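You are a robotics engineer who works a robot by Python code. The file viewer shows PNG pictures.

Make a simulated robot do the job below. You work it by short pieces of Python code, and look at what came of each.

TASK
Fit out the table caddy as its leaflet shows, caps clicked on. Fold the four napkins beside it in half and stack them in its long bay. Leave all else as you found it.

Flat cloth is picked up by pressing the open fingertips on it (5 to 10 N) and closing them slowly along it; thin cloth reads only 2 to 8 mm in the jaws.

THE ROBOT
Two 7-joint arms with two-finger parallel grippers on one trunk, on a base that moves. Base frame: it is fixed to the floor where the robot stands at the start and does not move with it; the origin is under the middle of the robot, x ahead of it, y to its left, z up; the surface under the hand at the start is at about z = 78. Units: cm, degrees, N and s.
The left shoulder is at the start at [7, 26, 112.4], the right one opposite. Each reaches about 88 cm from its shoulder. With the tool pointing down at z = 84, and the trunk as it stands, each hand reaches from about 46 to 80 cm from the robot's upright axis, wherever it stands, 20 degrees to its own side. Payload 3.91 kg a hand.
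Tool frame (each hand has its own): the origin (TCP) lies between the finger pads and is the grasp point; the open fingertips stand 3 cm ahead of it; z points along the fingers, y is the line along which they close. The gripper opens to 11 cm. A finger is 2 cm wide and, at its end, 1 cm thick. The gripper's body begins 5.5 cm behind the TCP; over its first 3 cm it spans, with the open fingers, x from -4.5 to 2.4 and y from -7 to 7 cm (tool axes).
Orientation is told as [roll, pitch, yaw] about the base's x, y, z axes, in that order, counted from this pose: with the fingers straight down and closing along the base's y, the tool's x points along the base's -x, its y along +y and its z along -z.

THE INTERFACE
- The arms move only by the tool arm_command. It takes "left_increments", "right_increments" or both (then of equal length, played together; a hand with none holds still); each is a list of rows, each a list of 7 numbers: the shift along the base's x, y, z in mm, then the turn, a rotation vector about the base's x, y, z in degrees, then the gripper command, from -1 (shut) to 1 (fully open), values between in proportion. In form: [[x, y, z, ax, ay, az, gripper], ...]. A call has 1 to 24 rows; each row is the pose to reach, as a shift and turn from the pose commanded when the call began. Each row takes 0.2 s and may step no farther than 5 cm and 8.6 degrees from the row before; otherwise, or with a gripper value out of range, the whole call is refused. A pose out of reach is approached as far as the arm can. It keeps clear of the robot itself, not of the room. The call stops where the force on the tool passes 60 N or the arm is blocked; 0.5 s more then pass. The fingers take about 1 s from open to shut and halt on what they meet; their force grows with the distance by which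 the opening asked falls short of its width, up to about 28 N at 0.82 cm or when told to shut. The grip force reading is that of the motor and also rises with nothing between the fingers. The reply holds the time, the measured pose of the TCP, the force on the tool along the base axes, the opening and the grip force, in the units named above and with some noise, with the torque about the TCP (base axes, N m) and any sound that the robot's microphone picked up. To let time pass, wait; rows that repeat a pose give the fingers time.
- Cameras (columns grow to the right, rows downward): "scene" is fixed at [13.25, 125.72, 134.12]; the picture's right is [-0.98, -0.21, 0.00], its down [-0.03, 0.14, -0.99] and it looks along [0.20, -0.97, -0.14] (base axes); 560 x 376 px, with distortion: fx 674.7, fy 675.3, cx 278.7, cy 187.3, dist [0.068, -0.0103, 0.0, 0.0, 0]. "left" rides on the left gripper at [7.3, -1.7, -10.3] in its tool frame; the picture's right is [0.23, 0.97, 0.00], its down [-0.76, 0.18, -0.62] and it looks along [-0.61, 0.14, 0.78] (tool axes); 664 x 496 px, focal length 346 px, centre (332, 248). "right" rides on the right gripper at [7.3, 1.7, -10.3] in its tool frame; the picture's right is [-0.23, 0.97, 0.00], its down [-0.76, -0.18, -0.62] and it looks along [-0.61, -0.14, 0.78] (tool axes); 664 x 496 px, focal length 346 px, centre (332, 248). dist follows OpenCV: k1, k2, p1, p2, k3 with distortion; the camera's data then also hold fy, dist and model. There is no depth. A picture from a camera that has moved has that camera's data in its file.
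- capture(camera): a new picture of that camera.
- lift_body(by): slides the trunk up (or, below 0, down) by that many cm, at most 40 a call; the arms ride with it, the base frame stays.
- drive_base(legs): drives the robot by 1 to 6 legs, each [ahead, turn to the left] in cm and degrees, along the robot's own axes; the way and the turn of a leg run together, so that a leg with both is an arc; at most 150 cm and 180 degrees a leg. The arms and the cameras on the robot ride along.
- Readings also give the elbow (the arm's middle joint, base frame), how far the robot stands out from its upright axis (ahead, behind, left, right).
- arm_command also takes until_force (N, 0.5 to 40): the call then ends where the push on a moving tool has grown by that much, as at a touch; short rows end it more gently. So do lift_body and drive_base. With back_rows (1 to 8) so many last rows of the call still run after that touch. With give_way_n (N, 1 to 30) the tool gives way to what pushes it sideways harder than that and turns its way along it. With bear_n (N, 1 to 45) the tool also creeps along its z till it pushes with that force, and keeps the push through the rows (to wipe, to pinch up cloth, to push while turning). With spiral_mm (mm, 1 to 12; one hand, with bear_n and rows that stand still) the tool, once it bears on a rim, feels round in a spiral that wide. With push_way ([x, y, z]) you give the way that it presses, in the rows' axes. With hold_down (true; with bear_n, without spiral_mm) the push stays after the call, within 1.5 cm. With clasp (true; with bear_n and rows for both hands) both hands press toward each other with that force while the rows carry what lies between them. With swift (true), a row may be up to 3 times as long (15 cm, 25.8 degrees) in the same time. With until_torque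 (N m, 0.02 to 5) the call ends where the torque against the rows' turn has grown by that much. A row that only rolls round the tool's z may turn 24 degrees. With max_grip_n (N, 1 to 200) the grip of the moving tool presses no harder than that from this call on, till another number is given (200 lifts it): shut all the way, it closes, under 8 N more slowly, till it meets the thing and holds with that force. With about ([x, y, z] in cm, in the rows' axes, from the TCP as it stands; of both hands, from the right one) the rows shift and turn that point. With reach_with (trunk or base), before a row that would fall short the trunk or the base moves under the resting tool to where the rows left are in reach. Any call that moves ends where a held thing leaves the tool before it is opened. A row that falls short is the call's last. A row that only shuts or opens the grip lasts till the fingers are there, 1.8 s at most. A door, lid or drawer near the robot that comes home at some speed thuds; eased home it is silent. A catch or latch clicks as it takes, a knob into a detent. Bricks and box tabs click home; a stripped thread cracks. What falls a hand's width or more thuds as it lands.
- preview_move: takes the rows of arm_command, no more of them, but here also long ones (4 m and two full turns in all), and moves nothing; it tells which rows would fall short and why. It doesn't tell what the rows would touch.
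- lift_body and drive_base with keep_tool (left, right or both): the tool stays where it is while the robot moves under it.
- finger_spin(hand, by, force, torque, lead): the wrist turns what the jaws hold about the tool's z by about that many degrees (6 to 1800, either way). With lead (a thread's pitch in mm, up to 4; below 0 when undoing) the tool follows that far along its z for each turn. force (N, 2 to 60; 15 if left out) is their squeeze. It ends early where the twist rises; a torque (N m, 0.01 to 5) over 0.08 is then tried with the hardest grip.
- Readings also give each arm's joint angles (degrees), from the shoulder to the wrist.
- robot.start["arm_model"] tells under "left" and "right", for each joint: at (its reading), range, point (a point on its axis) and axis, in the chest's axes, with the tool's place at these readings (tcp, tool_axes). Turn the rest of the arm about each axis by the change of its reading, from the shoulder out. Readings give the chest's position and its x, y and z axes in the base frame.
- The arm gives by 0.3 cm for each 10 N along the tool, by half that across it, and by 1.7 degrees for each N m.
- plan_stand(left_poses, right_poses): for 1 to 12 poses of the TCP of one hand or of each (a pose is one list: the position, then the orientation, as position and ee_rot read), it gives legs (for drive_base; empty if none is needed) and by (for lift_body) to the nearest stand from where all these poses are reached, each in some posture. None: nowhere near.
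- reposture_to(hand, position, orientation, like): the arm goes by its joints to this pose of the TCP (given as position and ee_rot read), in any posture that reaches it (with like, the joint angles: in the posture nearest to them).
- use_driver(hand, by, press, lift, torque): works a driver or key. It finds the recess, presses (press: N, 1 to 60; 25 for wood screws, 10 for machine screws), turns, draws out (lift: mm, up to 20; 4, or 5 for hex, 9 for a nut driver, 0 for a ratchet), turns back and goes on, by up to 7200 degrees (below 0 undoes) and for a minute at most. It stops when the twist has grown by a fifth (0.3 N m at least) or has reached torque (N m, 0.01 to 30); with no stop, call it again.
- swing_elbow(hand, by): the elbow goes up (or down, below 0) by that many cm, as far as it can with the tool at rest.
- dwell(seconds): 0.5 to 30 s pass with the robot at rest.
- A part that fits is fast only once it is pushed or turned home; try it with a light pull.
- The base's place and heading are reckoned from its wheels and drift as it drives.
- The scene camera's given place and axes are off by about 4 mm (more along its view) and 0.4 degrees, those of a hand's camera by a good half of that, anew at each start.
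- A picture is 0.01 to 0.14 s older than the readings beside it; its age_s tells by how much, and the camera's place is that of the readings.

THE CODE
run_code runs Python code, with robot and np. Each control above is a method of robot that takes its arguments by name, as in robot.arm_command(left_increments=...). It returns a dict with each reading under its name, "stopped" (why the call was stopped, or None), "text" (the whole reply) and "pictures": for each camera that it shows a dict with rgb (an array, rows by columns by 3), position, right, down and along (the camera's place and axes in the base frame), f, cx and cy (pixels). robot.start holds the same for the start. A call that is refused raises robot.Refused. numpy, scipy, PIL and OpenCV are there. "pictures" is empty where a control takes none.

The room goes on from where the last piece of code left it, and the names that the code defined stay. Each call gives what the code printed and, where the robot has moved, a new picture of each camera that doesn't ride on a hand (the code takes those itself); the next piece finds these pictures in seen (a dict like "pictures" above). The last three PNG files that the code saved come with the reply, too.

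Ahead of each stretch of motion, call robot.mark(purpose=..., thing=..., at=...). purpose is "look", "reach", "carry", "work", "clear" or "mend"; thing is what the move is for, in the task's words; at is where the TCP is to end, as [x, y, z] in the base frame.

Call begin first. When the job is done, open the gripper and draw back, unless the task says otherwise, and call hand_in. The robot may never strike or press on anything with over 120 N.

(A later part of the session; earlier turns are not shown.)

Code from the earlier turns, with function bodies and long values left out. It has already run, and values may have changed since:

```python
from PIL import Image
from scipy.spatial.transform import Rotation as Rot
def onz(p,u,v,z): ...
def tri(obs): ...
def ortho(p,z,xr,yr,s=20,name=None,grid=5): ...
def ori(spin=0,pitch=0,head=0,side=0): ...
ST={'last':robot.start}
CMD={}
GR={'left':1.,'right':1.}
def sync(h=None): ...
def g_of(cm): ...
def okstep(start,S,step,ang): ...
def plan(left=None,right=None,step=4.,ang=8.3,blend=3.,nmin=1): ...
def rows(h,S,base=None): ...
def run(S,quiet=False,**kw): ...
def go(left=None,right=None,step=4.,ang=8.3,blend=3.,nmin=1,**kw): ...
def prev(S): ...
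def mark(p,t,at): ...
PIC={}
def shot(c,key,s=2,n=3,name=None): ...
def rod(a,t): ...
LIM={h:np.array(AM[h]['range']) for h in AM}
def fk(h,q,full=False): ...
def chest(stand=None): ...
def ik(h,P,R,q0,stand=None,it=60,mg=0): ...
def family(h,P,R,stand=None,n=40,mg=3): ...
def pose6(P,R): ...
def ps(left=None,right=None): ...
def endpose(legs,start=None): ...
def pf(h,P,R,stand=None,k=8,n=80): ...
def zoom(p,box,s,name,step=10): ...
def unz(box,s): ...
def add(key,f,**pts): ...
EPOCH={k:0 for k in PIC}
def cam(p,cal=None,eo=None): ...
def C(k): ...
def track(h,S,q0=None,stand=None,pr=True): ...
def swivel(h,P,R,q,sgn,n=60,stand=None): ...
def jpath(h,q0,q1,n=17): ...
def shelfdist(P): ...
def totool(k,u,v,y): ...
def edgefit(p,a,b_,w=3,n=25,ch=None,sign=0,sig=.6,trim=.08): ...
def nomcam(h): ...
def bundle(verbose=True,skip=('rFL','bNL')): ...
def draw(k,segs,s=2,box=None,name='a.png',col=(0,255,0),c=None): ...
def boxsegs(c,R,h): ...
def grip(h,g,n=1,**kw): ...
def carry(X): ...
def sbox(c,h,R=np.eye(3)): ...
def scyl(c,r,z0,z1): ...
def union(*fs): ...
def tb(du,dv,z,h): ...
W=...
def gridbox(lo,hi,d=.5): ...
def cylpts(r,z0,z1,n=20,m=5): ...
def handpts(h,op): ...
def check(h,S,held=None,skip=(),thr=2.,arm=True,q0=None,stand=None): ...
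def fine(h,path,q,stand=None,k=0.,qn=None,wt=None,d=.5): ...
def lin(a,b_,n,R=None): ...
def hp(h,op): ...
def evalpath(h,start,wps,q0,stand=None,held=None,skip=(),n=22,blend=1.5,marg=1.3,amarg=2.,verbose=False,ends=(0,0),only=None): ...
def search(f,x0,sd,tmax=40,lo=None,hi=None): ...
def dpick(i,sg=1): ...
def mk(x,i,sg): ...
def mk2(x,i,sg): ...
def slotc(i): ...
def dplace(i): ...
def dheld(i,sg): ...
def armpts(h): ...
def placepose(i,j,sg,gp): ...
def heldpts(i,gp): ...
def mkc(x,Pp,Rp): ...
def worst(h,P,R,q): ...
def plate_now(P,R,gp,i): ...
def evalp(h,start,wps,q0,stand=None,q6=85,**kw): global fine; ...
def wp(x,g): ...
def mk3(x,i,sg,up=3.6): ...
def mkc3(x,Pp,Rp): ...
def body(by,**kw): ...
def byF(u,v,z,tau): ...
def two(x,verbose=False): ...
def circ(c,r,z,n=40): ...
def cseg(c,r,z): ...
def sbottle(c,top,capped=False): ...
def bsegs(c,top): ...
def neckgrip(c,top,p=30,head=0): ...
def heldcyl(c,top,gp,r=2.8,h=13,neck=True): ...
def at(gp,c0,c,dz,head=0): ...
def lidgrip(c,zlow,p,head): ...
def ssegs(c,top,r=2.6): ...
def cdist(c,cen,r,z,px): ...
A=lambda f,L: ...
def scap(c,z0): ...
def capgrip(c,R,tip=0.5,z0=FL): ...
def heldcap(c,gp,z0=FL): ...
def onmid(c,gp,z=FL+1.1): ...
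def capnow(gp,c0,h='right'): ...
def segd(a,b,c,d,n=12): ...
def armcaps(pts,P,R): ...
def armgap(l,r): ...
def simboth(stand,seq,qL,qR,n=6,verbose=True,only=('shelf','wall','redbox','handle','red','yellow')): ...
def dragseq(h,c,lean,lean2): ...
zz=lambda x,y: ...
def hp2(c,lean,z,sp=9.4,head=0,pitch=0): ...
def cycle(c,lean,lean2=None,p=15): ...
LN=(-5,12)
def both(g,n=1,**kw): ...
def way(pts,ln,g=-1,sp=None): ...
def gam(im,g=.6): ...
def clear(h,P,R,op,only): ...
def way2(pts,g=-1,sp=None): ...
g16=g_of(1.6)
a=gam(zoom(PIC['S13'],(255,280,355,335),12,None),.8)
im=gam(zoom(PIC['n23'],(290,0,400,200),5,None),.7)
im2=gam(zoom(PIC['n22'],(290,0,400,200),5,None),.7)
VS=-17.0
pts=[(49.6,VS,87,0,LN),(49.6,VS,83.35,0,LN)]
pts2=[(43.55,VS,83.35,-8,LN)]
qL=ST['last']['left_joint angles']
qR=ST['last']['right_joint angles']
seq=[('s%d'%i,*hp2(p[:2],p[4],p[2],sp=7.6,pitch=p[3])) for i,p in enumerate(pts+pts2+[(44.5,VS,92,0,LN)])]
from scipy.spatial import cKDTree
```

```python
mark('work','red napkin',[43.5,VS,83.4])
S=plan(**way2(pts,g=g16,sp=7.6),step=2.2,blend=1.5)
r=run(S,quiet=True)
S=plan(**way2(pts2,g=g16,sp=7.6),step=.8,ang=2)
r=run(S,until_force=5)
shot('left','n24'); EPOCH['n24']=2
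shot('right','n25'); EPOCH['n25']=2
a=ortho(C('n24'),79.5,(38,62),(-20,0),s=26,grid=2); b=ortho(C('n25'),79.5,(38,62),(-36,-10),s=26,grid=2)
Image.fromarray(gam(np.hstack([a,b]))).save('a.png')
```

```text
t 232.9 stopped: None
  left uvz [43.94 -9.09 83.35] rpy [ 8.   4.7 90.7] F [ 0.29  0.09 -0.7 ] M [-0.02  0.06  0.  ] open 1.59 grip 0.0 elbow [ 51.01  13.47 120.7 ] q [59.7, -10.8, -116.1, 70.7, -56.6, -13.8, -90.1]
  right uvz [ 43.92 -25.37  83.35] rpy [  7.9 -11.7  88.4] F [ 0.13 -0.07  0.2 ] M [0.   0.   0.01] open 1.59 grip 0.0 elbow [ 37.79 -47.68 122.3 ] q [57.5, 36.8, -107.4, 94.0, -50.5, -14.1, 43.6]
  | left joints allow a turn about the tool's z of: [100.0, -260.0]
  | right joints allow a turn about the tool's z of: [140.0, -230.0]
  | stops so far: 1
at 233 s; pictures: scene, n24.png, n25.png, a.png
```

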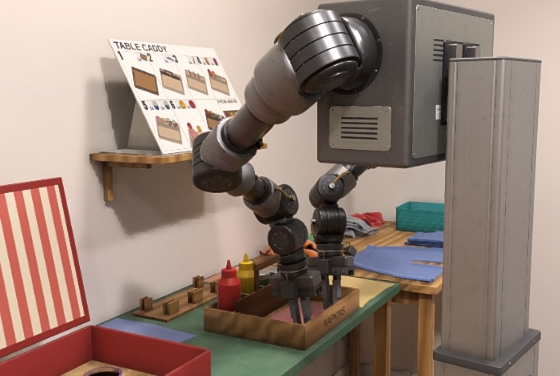

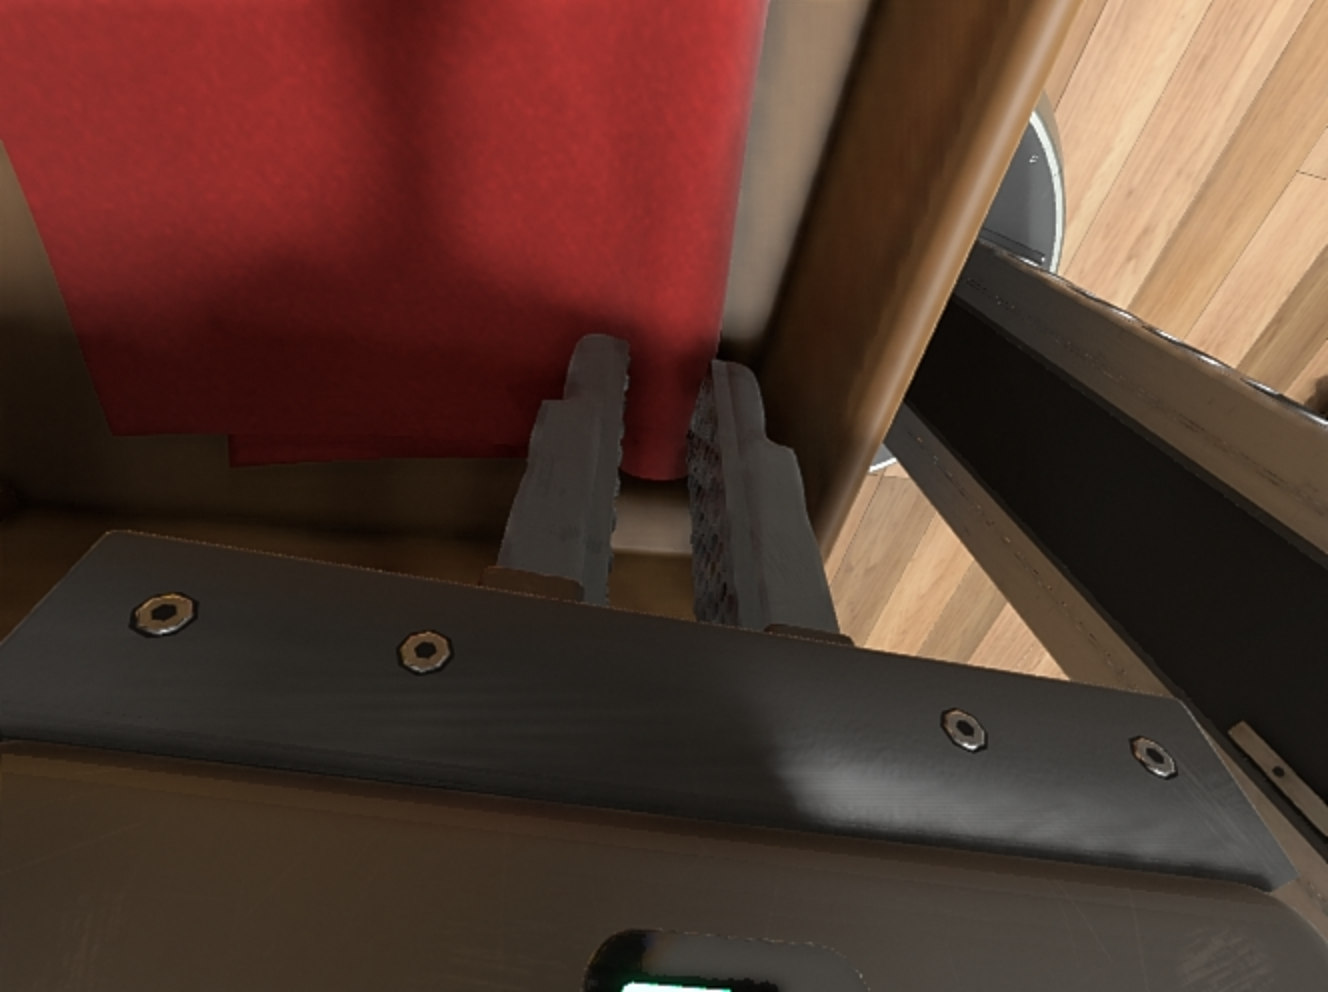

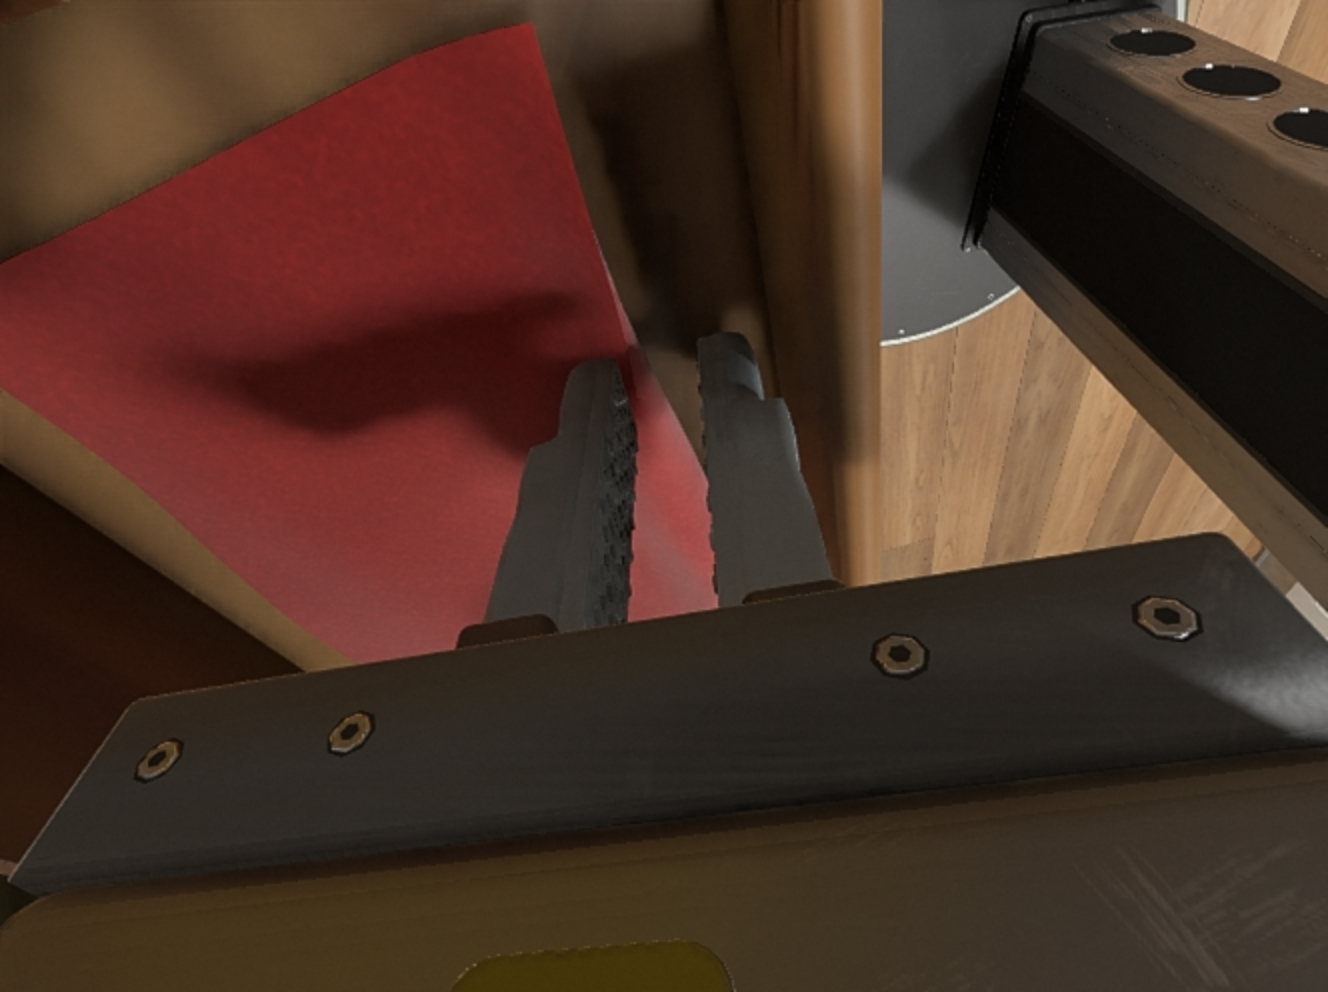

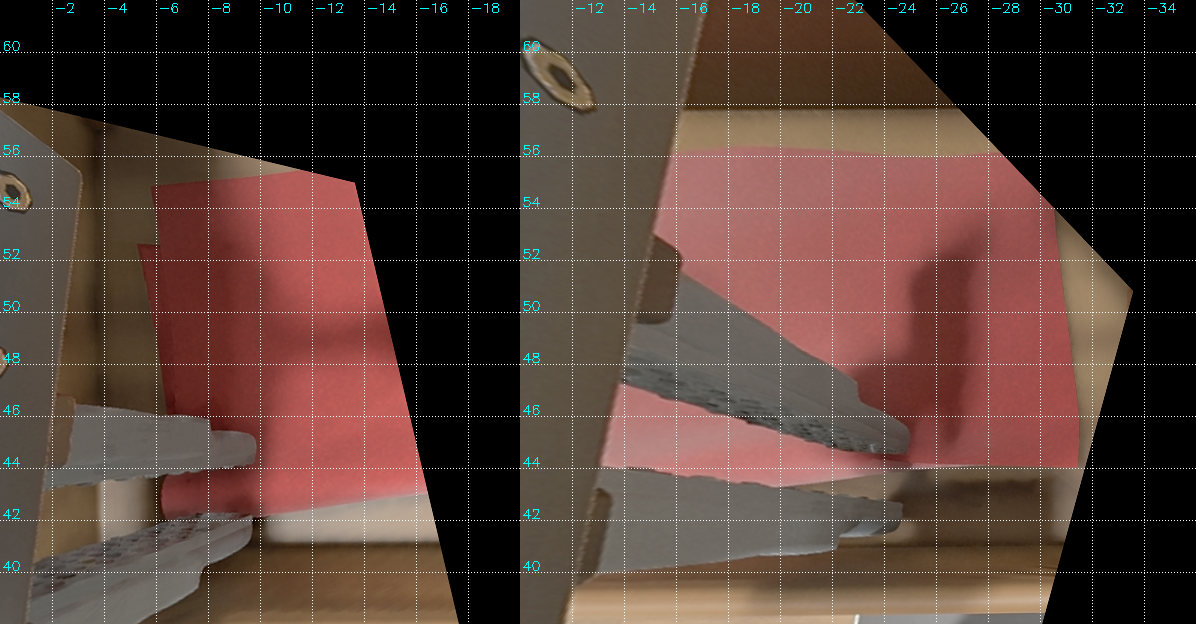

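```python
def h1(h,u,v,z,l,pitch=0):
    return hp2((u,v),(l,l),z,sp=0,pitch=pitch)[0]
def checkS(S,only=('shelf','wall','redbox','handle','red','yellow','green','blue','long','tray','pegs'),stand=None,q=None,pr=True):
    "track planned rows for both arms; report clearances"
    q=q or {h:np.array(ST['last'][h+'_joint angles'],float) for h in ('left','right')}; n=len(next(iter(S.values()))); tr={}; qe={}
    for h in ('left','right'):
        rowsh=S.get(h) or [(*CMD[h],GR[h])]*n
        o=fine(h,[(P,R) for P,R,g in rowsh],q[h],stand,d=1.2); tr[h]=[(x[2],P,R) for x,(P,R,g) in zip(o,rowsh)]; qs=np.array([x[0] for x in o]); qe[h]=qs[-1]
        lm=np.minimum(qs-LIM[h][:,0],LIM[h][:,1]-qs).min(0); cl={}
        for (pts,P,R),(_,_,g) in zip(tr[h],rowsh):
            for k,v in clear(h,P,R,(g+1)*5.5,only).items(): cl[k]=min(cl.get(k,9),v)
            for nm,(a_,b_,r_) in zip(('fore','elbow','j5','wrist'),armcaps(pts,P,R)):
                for w in only:
                    d=W[w](np.linspace(a_,b_,6)).min()-r_
                    if d<5: cl[nm+'/'+w]=min(cl.get(nm+'/'+w,9),round(float(d),1))
        if pr: print(h,'err %.2f'%max(x[1] for x in o),'lm %.0f(j%d)'%(lm.min(),lm.argmin()+1),'max|q6| %.0f'%np.abs(qs[:,5]).max(),'end',qs[-1].round(0),cl)
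    hg=[]
    for l,r_,i in zip(tr['left'],tr['right'],range(n)):
        XL=np.vstack(list(handpts('left',8).values()))[::3]@l[2].T+l[1]; XR=np.vstack(list(handpts('right',8).values()))[::3]@r_[2].T+r_[1]; hg.append(cKDTree(XL).query(XR)[0].min())
    if pr: print('rows',n,'arm gap %.1f'%min(armgap(l,r_) for l,r_ in zip(tr['left'],tr['right'])),'hand gap %.1f'%min(hg))
    return qe
a=ortho(C('n9'),78.5,(60,95),(-3,30),s=18); b=ortho(C('c13'),78.5,(60,95),(-3,30),s=18); Image.fromarray(np.hstack([a,b])).save('a.png')
g30=g_of(3.0)
wl=[(*h1('left',45,-9.4,90,-5),g16),(*h1('left',56,5,91,-5),g30),(*h1('left',69.5,12.8,86.5,-3),g30),(*h1('left',70.3,12.9,82.0,-3),g30)]
wr=[(*h1('right',45,-24.6,90,12),g16),(*h1('right',50,-11,95,12),g_of(9.6))]
S=plan(left=wl,right=wr,step=3.2,blend=2.5); checkS(S); prev(S)
```

```text
left err 0.01 lm 13(j2) max|q6| 22 end [  66.    8. -122.   46.  -46.    7. -125.] {'fing/tray': 0.7, 'j5/shelf': 3.9, 'fore/shelf': 4.7, 'wrist/shelf': 4.7}
right err 0.02 lm 20(j5) max|q6| 22 end [  69.   22. -102.  106.  -64.  -20.   71.] {'fing/tray': 0.6, 'fing/handle': 1.5}
rows 17 arm gap 10.0 hand gap 5.2
17 rows: every row is in reach
at 233 s; pictures: scene, a.png
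```

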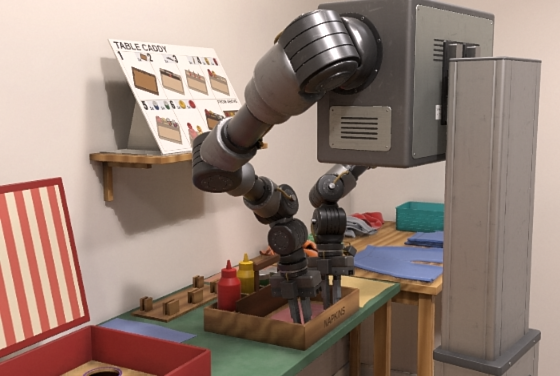

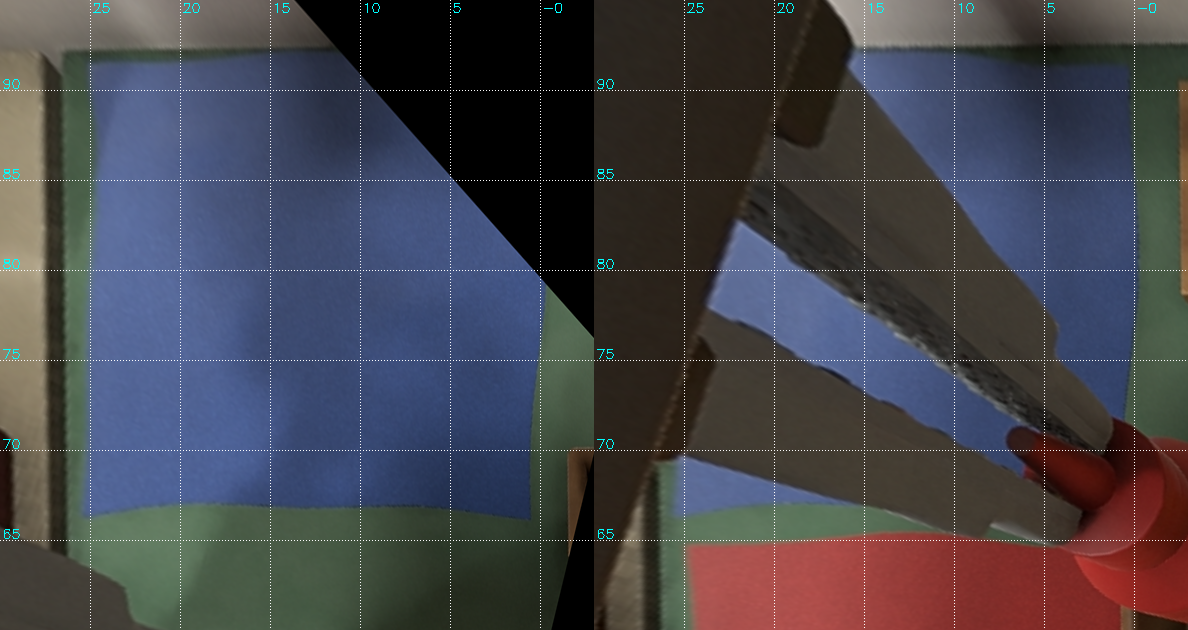

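```python
g96=g_of(9.6)
wr=[(*h1('right',45,-24.6,90,12),g16),(*h1('right',48.5,-10.5,95,12),g96)]
S=plan(left=wl,right=wr,step=3.2,blend=2.5)
mark('reach','blue napkin',[70.3,12.9,81.3])
r=run(S)
r=run({'left':[(*CMD['left'],g30)]*6},bear_n=4)
shot('right','n26'); EPOCH['n26']=2
shot('left','n27'); EPOCH['n27']=2
```

```text
t 237.0 stopped: None
  left uvz [70.24 13.12 82.07] rpy [ 0.   2.8 90. ] F [-0.04 -0.22 -0.4 ] M [0.02 0.01 0.01] open 3.0 grip 0.0 elbow [ 55.88  25.68 123.8 ] q [66.3, 8.3, -121.4, 46.1, -46.5, 6.1, -125.5]
  right uvz [ 48.52 -11.24  95.06] rpy [  0.1 -11.8  89.9] F [-0.19 -0.06  0.1 ] M [-0.01 -0.03  0.  ] open 9.69 grip 0.0 elbow [ 46.1  -39.42 126.5 ] q [68.5, 21.3, -102.2, 108.4, -64.7, -22.3, 73.3]
  | left joints allow a turn about the tool's z of: [60.0, -360.0]
  | right joints allow a turn about the tool's z of: [100.0, -260.0]
  | stops so far: 1
t 238.5 stopped: None
  left uvz [70.28 13.1  81.25] rpy [-0.1  2.8 90. ] F [0.42 0.66 0.8 ] M [-0.    0.01 -0.01] open 3.0 grip 0.0 elbow [ 55.48  24.93 123.  ] q [65.1, 7.1, -122.1, 43.0, -45.8, 7.4, -126.3]
  | left joints allow a turn about the tool's z of: [60.0, -360.0]
  | stops so far: 1
at 239 s; pictures: scene, n26.png, n27.png
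```

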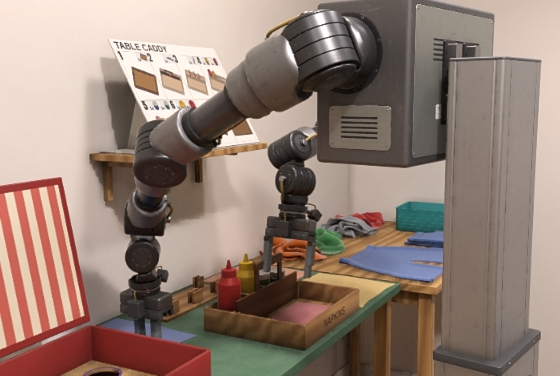

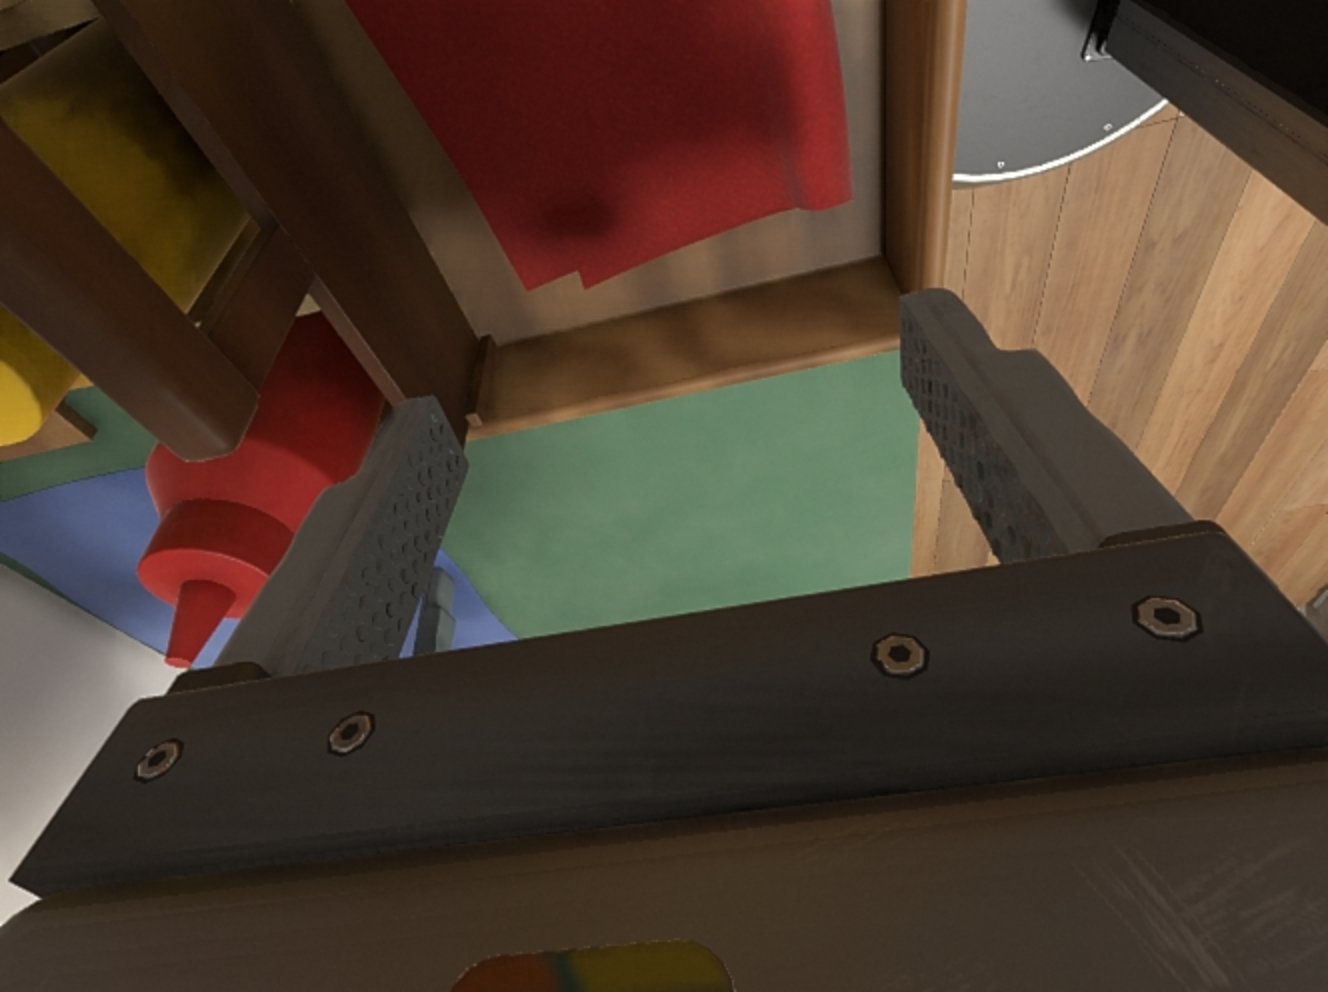

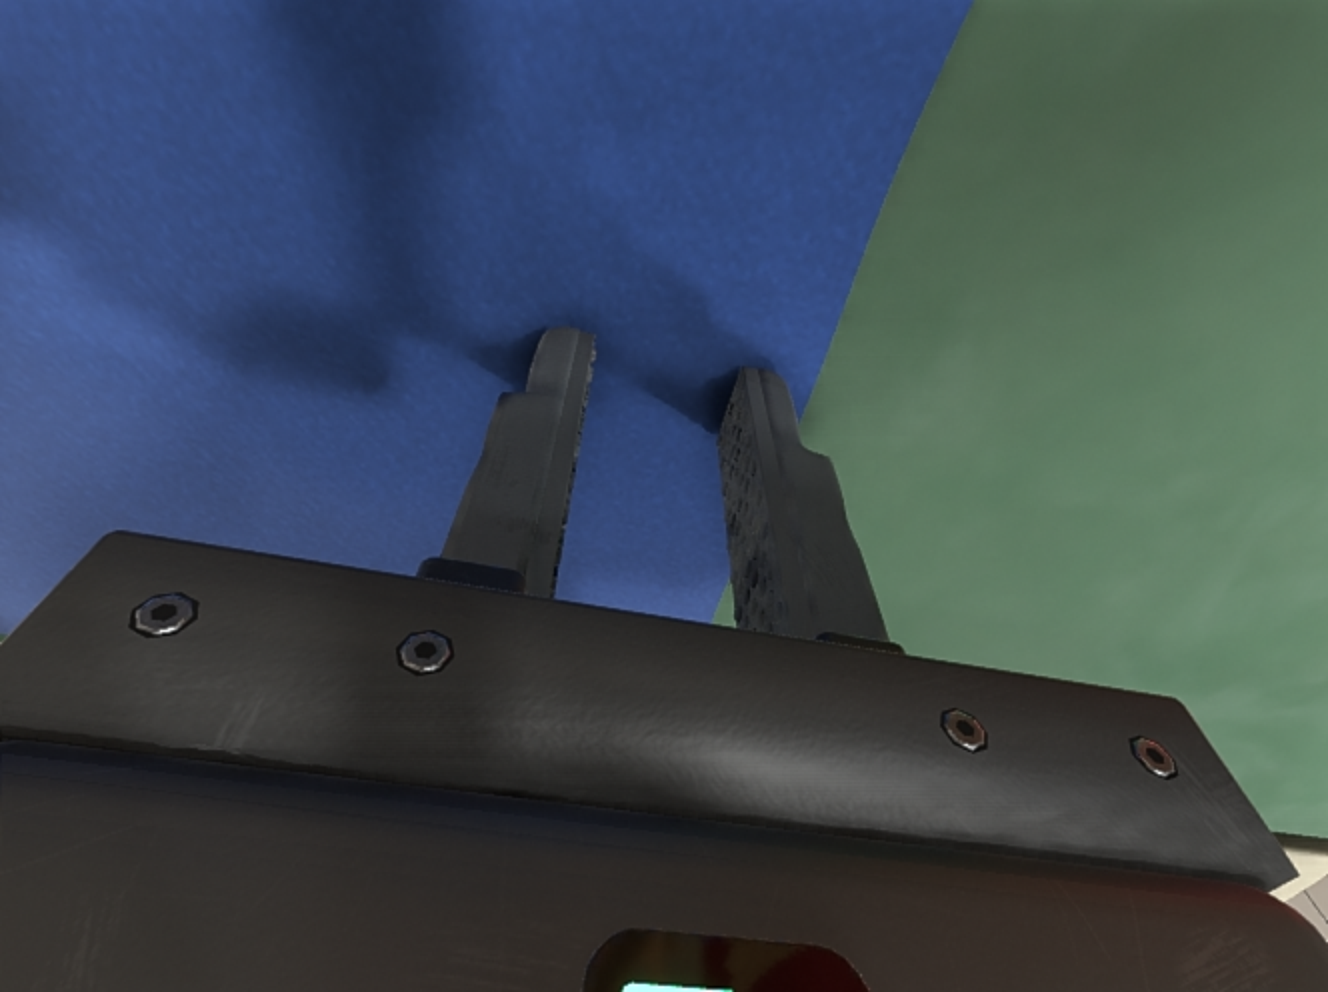

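```python
mark('carry','blue napkin',[45.3,12.9,81.3])
P0,R0=CMD['left']
r=run({'left':[(P0+[-d,0,0],R0,g30) for d in (0,0,0.3,1,2,3.2,4.4,5.4,6)]},bear_n=4)
shot('left','n28'); EPOCH['n28']=2
```

```text
t 240.7 stopped: None
  left uvz [64.47 13.04 81.24] rpy [-0.3  2.8 90. ] F [ 3.48 -0.06  4.1 ] M [ 0.01  0.03 -0.02] open 2.92 grip 0.0 elbow [ 55.75  29.42 123.6 ] q [65.5, 14.1, -119.5, 63.8, -45.8, -6.0, -118.7]
  | left joints allow a turn about the tool's z of: [70.0, -360.0]
  | stops so far: 1
at 241 s; pictures: scene, n28.png
```

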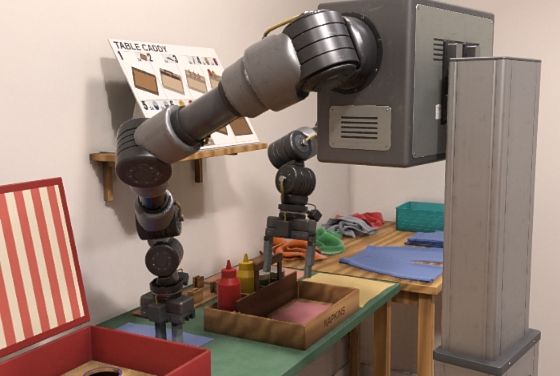

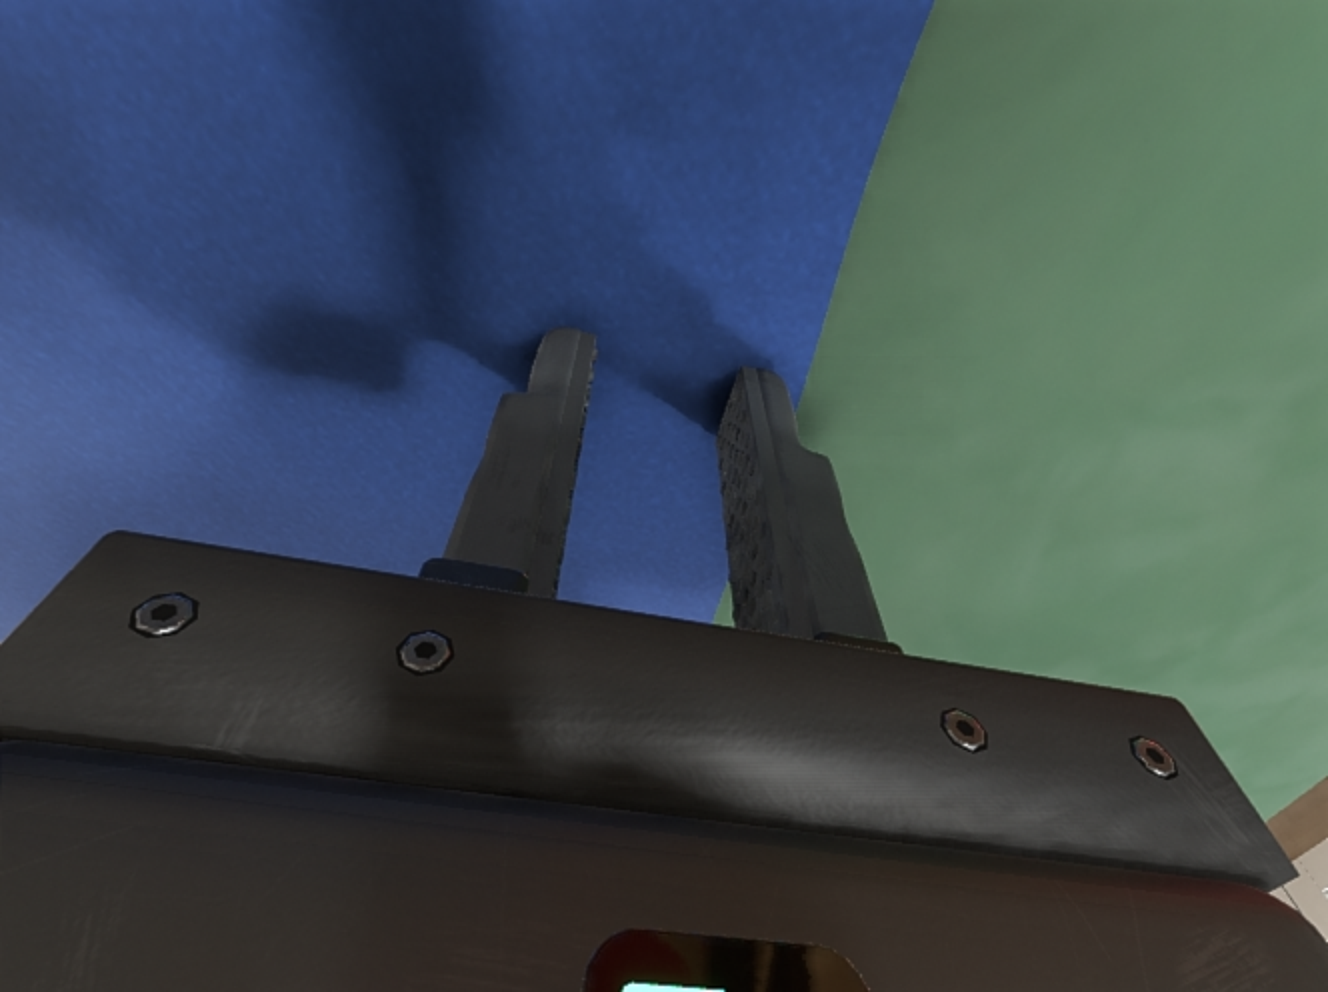

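```python
shot('right','n29',s=0); EPOCH['n29']=2; shot('scene','S14',s=0)
a=ortho(C('n27'),78.5,(55,90),(-3,30),s=14); b=ortho(C('n28'),78.5,(55,90),(-3,30),s=14); c_=ortho(C('S14'),78.5,(55,90),(-3,30),s=14)
Image.fromarray(gam(np.hstack([a,b,c_]),.8)).save('a.png')
```

```text
at 241 s; pictures: a.png
```

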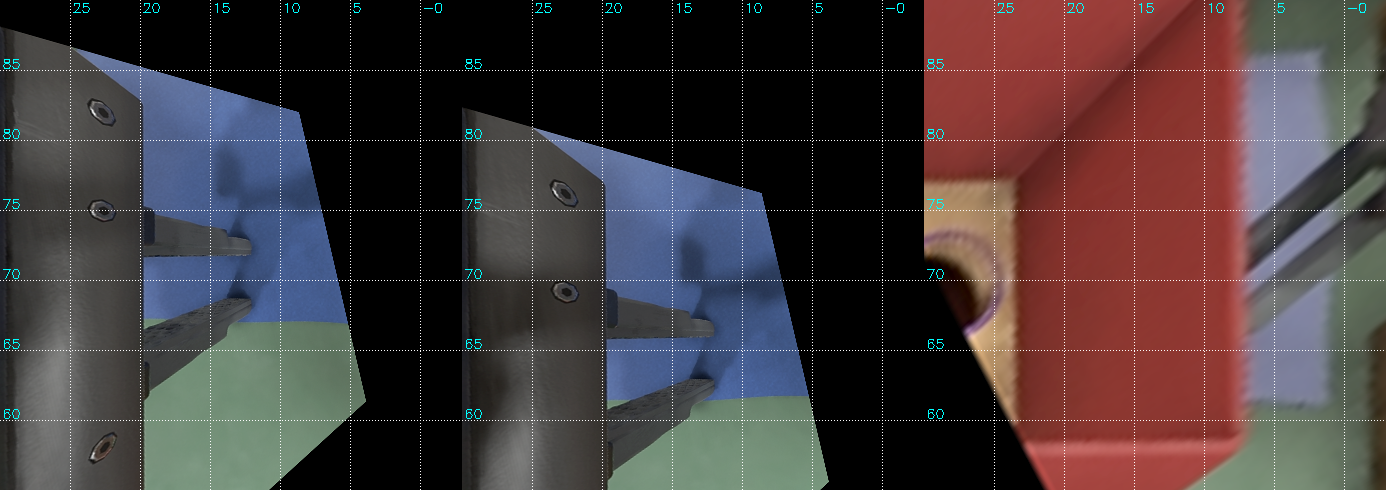

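```python
P0,R0=CMD['left']; tip0=P0+3*R0[:,2]; Rf=ori(90,0,0)
ds=[.5,1.6,3.2,5.2,7.4,9.6,11.8,14,16,17.6,18.7,19.2]
rw=[]
for i,d in enumerate(ds):
    f=min(1,(i+1)/2); R=Rot.from_rotvec(Rot.from_matrix(Rf@R0.T).as_rotvec()*f).as_matrix()@R0
    rw.append((tip0+[-d,0,0]-3*R[:,2],R,g30))
checkS({'left':rw})
r=run({'left':rw},bear_n=3.5)
shot('right','n30'); EPOCH['n30']=2
shot('left','n31',s=0); EPOCH['n31']=2; shot('scene','S15',s=0)
a=ortho(C('n31'),78.5,(35,72),(-3,30),s=14); b=ortho(C('n30'),78.5,(35,72),(-3,30),s=14); c_=ortho(C('S15'),78.5,(35,72),(-3,30),s=14)
Image.fromarray(gam(np.hstack([a,b,c_]),.8)).save('a.png')
```

```text
left err 0.02 lm 26(j3) max|q6| 34 end [  59.   17. -121.   98.  -52.  -34.  -95.] {}
right err 0.00 lm 20(j5) max|q6| 22 end [  68.   21. -102.  108.  -64.  -22.   73.] {}
rows 12 arm gap 16.2 hand gap 13.2
t 243.5 stopped: None
  left uvz [45.15 12.89 81.17] rpy [ 0.  0. 90.] F [ 2.88 -0.15  2.9 ] M [ 0.02 -0.11  0.01] open 3.03 grip 1.3 elbow [ 53.43  32.15 119.9 ] q [58.7, 17.6, -120.9, 98.0, -52.5, -34.8, -94.9]
  | left joints allow a turn about the tool's z of: [90.0, -290.0]
  | stops so far: 1
at 244 s; pictures: scene, n30.png, a.png
```

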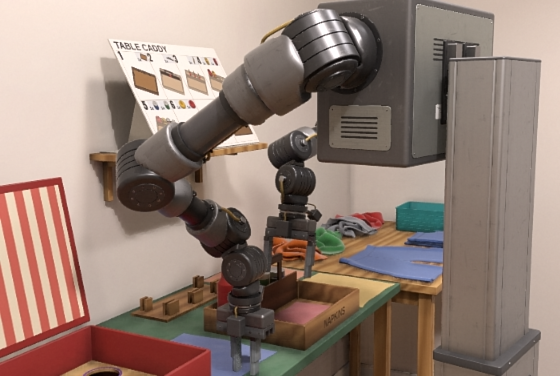

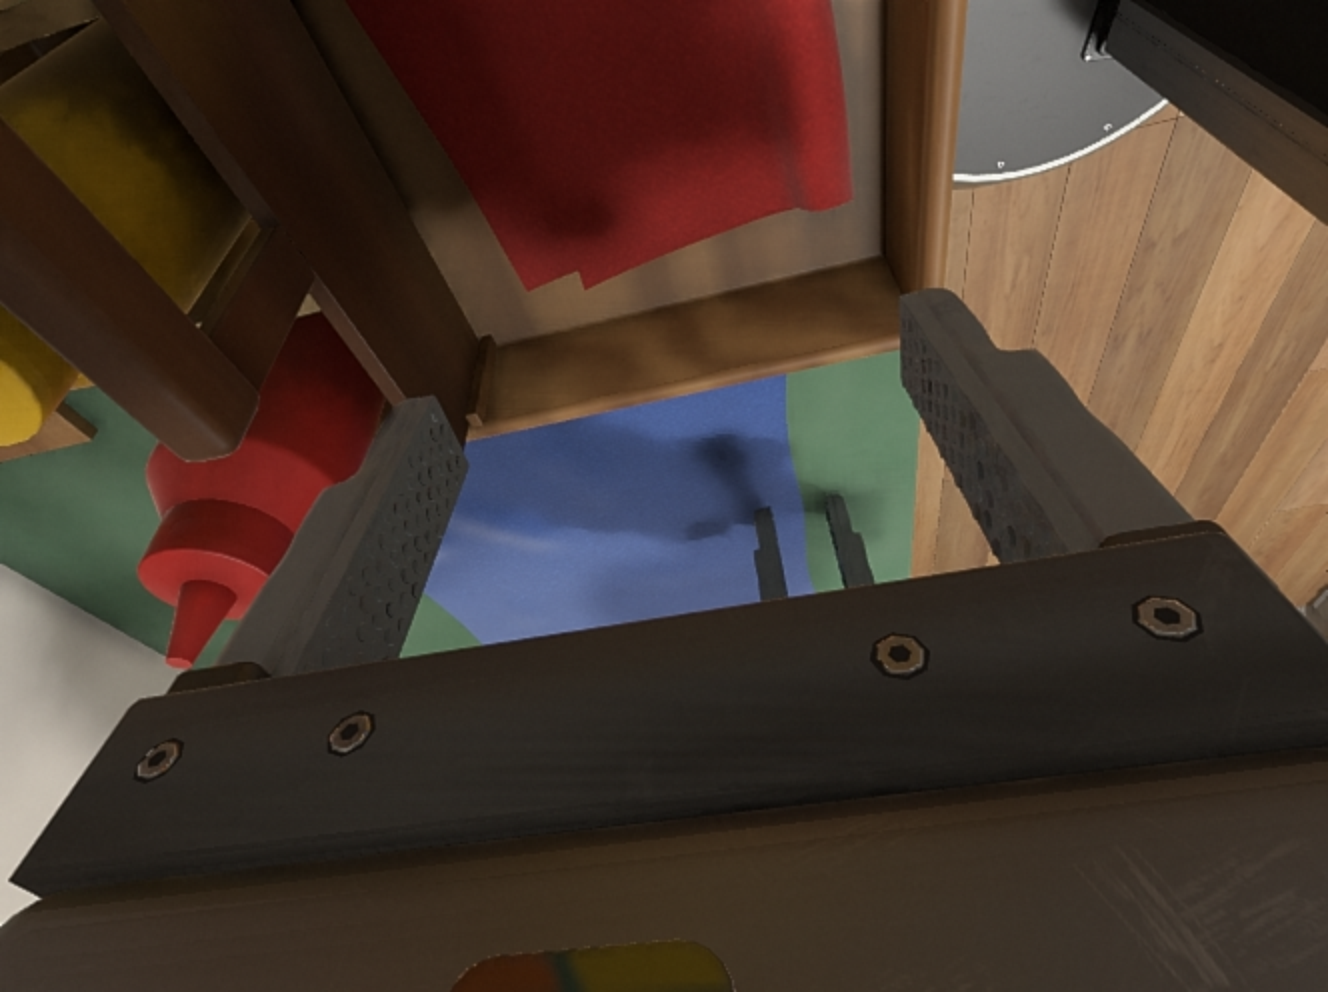

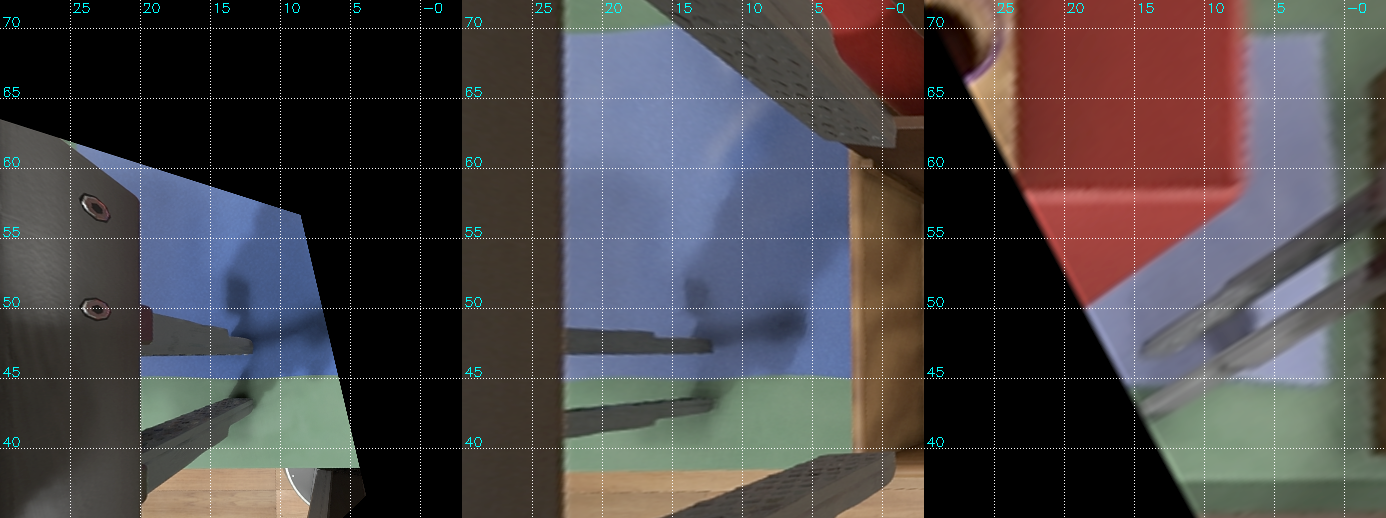

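```python
P0,R0=CMD['left']
r=run({'left':[(P0+[-d,0,0],R0,g30) for d in (.4,1.1,1.9,2.6,3.0)]},bear_n=4.5)
shot('right','n32',s=0); EPOCH['n32']=2
shot('left','n33',s=0); EPOCH['n33']=2; shot('scene','S16',s=0)
a=ortho(C('n33'),78.5,(35,72),(-3,30),s=14); b=ortho(C('n32'),78.5,(35,72),(-3,30),s=14); c_=ortho(C('S16'),78.5,(35,72),(-3,30),s=14)
Image.fromarray(gam(np.hstack([a,b,c_]),.8)).save('a.png')
```

```text
t 244.9 stopped: None
  left uvz [42.27 12.88 81.15] rpy [-0.2  0.  90. ] F [4.15 0.15 5.1 ] M [ 0.02 -0.22  0.02] open 3.07 grip 2.3 elbow [ 52.79  31.84 118.9 ] q [56.8, 17.0, -121.5, 101.2, -53.8, -38.9, -91.2]
  | left joints allow a turn about the tool's z of: [90.0, -280.0]
  | stops so far: 1
at 245 s; pictures: scene, a.png
```

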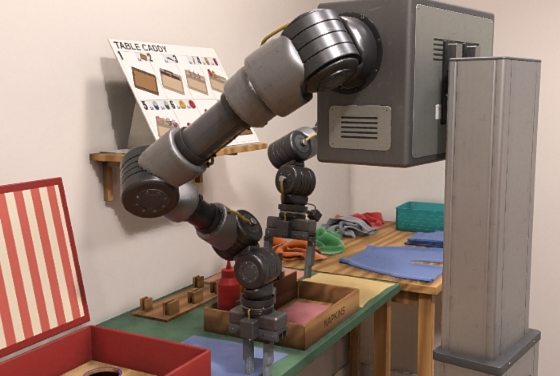

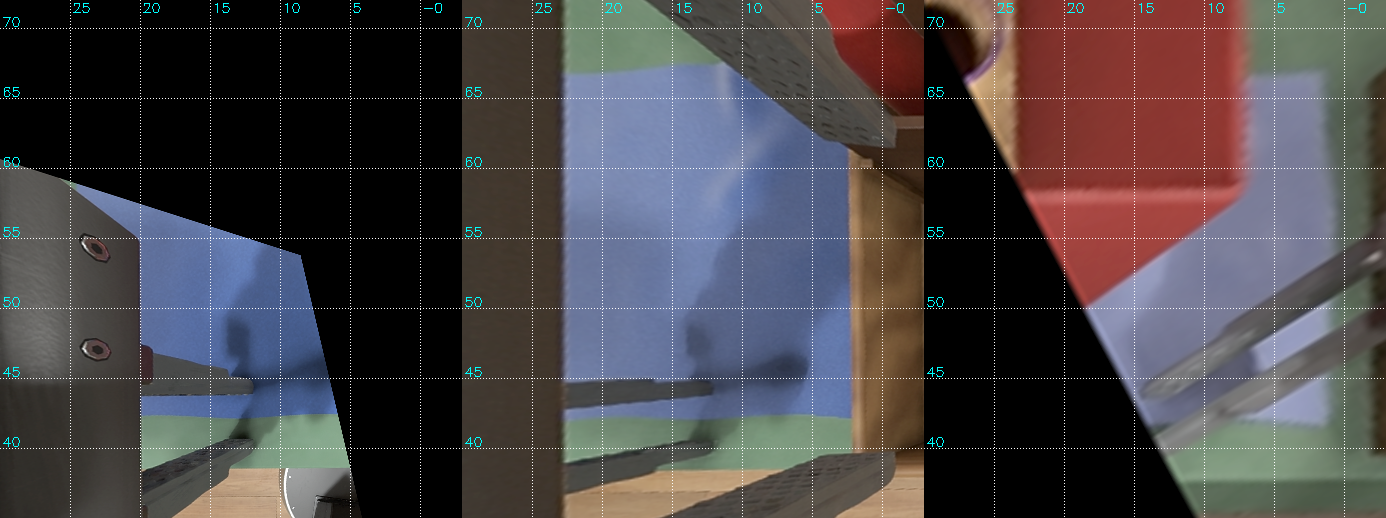

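```python
sync('left'); gW=g_of(9.0)
NC=(54.8,13.1)
hov=hp2(NC,LN,88)
P0,R0=CMD['left']
wl=[(P0+[.3,.3,3],R0,g30),(*hov[0],gW)]
wr=[(*h1('right',52,-2,94,12),gW),(*hov[1],gW)]
S=plan(left=wl,right=wr,step=2.6,blend=2); checkS(S)
mark('reach','blue napkin',[NC[0],NC[1],81.3])
r=run(S)
shot('right','n34',s=0); EPOCH['n34']=2
shot('left','n35',s=0); EPOCH['n35']=2
a=ortho(C('n35'),78.5,(38,72),(-3,30),s=20); b=ortho(C('n34'),78.5,(38,72),(-3,30),s=20)
Image.fromarray(gam(np.hstack([a,b]),.8)).save('a.png')
```

```text
left err 0.01 lm 26(j3) max|q6| 39 end [  70.   38. -119.  103.  -47.  -22. -113.] {}
right err 0.01 lm 19(j5) max|q6| 22 end [  63.   -3. -104.   71.  -58.  -16.   62.] {}
rows 10 arm gap 13.6 hand gap 7.7
t 247.3 stopped: None
  left uvz [54.64 22.85 87.93] rpy [ 0.5  5.  89.9] F [-0.13  0.07 -0.8 ] M [-0.02 -0.02  0.01] open 8.99 grip 0.1 elbow [ 53.56  44.45 128.1 ] q [69.4, 38.0, -118.0, 102.6, -47.8, -21.8, -113.3]
  right uvz [54.8   2.98 88.02] rpy [  0.3 -11.8  89.8] F [0.04 0.22 0.1 ] M [-0.03  0.01  0.01] open 8.99 grip 0.1 elbow [ 47.91 -23.13 122.6 ] q [62.7, -3.6, -104.3, 70.4, -58.0, -16.1, 61.9]
  | left joints allow a turn about the tool's z of: [70.0, -300.0]
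  | right joints allow a turn about the tool's z of: [150.0, -260.0]
  | stops so far: 1
at 247 s; pictures: scene, a.png
```

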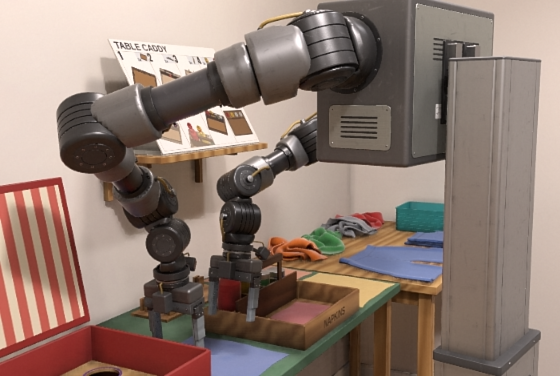

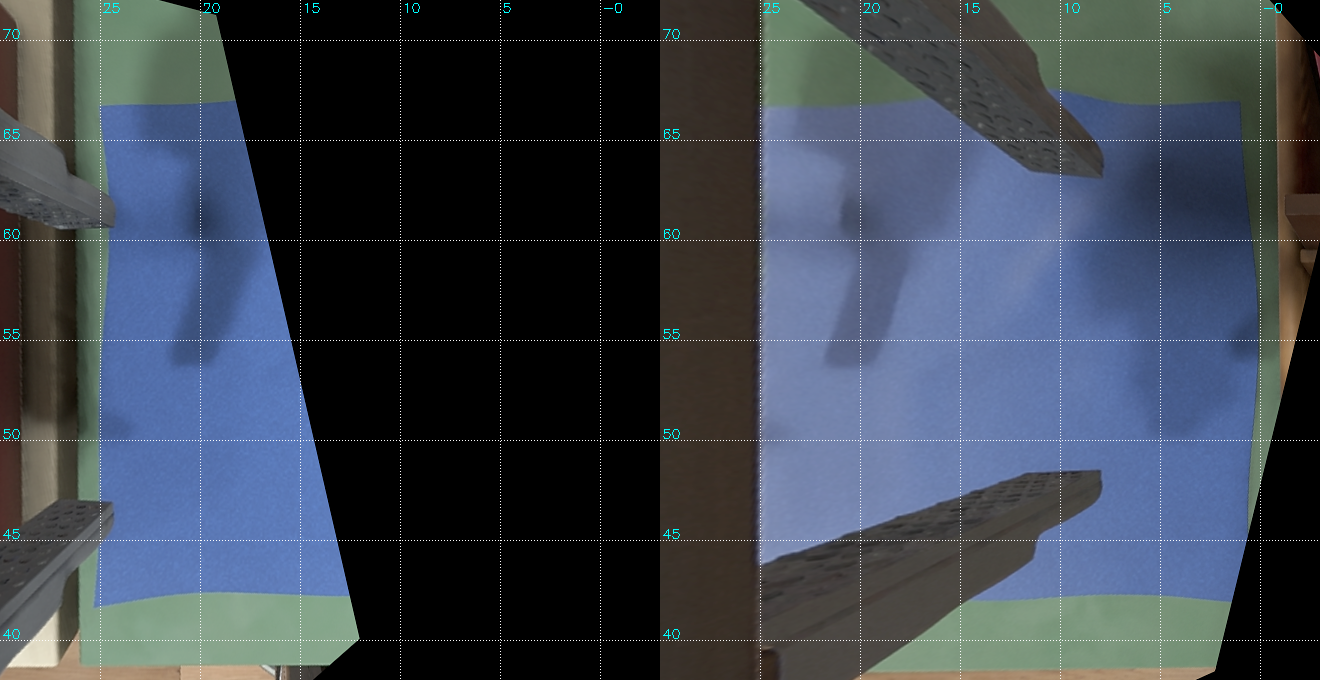

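```python
NC=(54.85,12.5)
def pinch(NC,ln,op=9.0,sp=9.2,head=0,z=81.65):
    dn=hp2(NC,ln,z,sp=sp,head=head); g=g_of(op)
    r=go(left=[(*dn[0],g)],right=[(*dn[1],g)],step=2.0,quiet=True)
    ramp=[g]*5+[g_of(x) for x in np.linspace(op,0,int(round(op/.6))+1)[1:-1]]+[-1,-1]
    return both(ramp,bear_n=7)
r=pinch(NC,LN)
shot('right','n36'); EPOCH['n36']=2
shot('left','n37'); EPOCH['n37']=2
a=ortho(C('n37'),78.5,(38,72),(10,30),s=18); b=ortho(C('n36'),78.5,(38,72),(-3,17),s=18)
Image.fromarray(gam(np.hstack([a,b]),.8)).save('a.png')
```

```text
t 256.7 stopped: None
  left uvz [54.68 21.94 81.38] rpy [-0.   4.7 90.2] F [0.24 0.91 8.9 ] M [ 0.04 -0.07  0.07] open 0.55 grip 21.0 elbow [ 52.72  41.78 123.5 ] q [61.9, 33.0, -118.5, 90.4, -41.0, -21.2, -119.5]
  right uvz [54.87  2.74 81.29] rpy [ -0.2 -12.   89.8] F [ 0.88 -0.14  7.6 ] M [-0.04 -0.08  0.01] open 0.26 grip 28.4 elbow [ 45.71 -20.78 119.2 ] q [56.8, -6.9, -109.4, 56.4, -49.2, -12.7, 52.9]
  | left joints allow a turn about the tool's z of: [60.0, -330.0]
  | right joints allow a turn about the tool's z of: [180.0, -250.0]
  | stops so far: 1
at 257 s; pictures: scene, n36.png, n37.png, a.png
```

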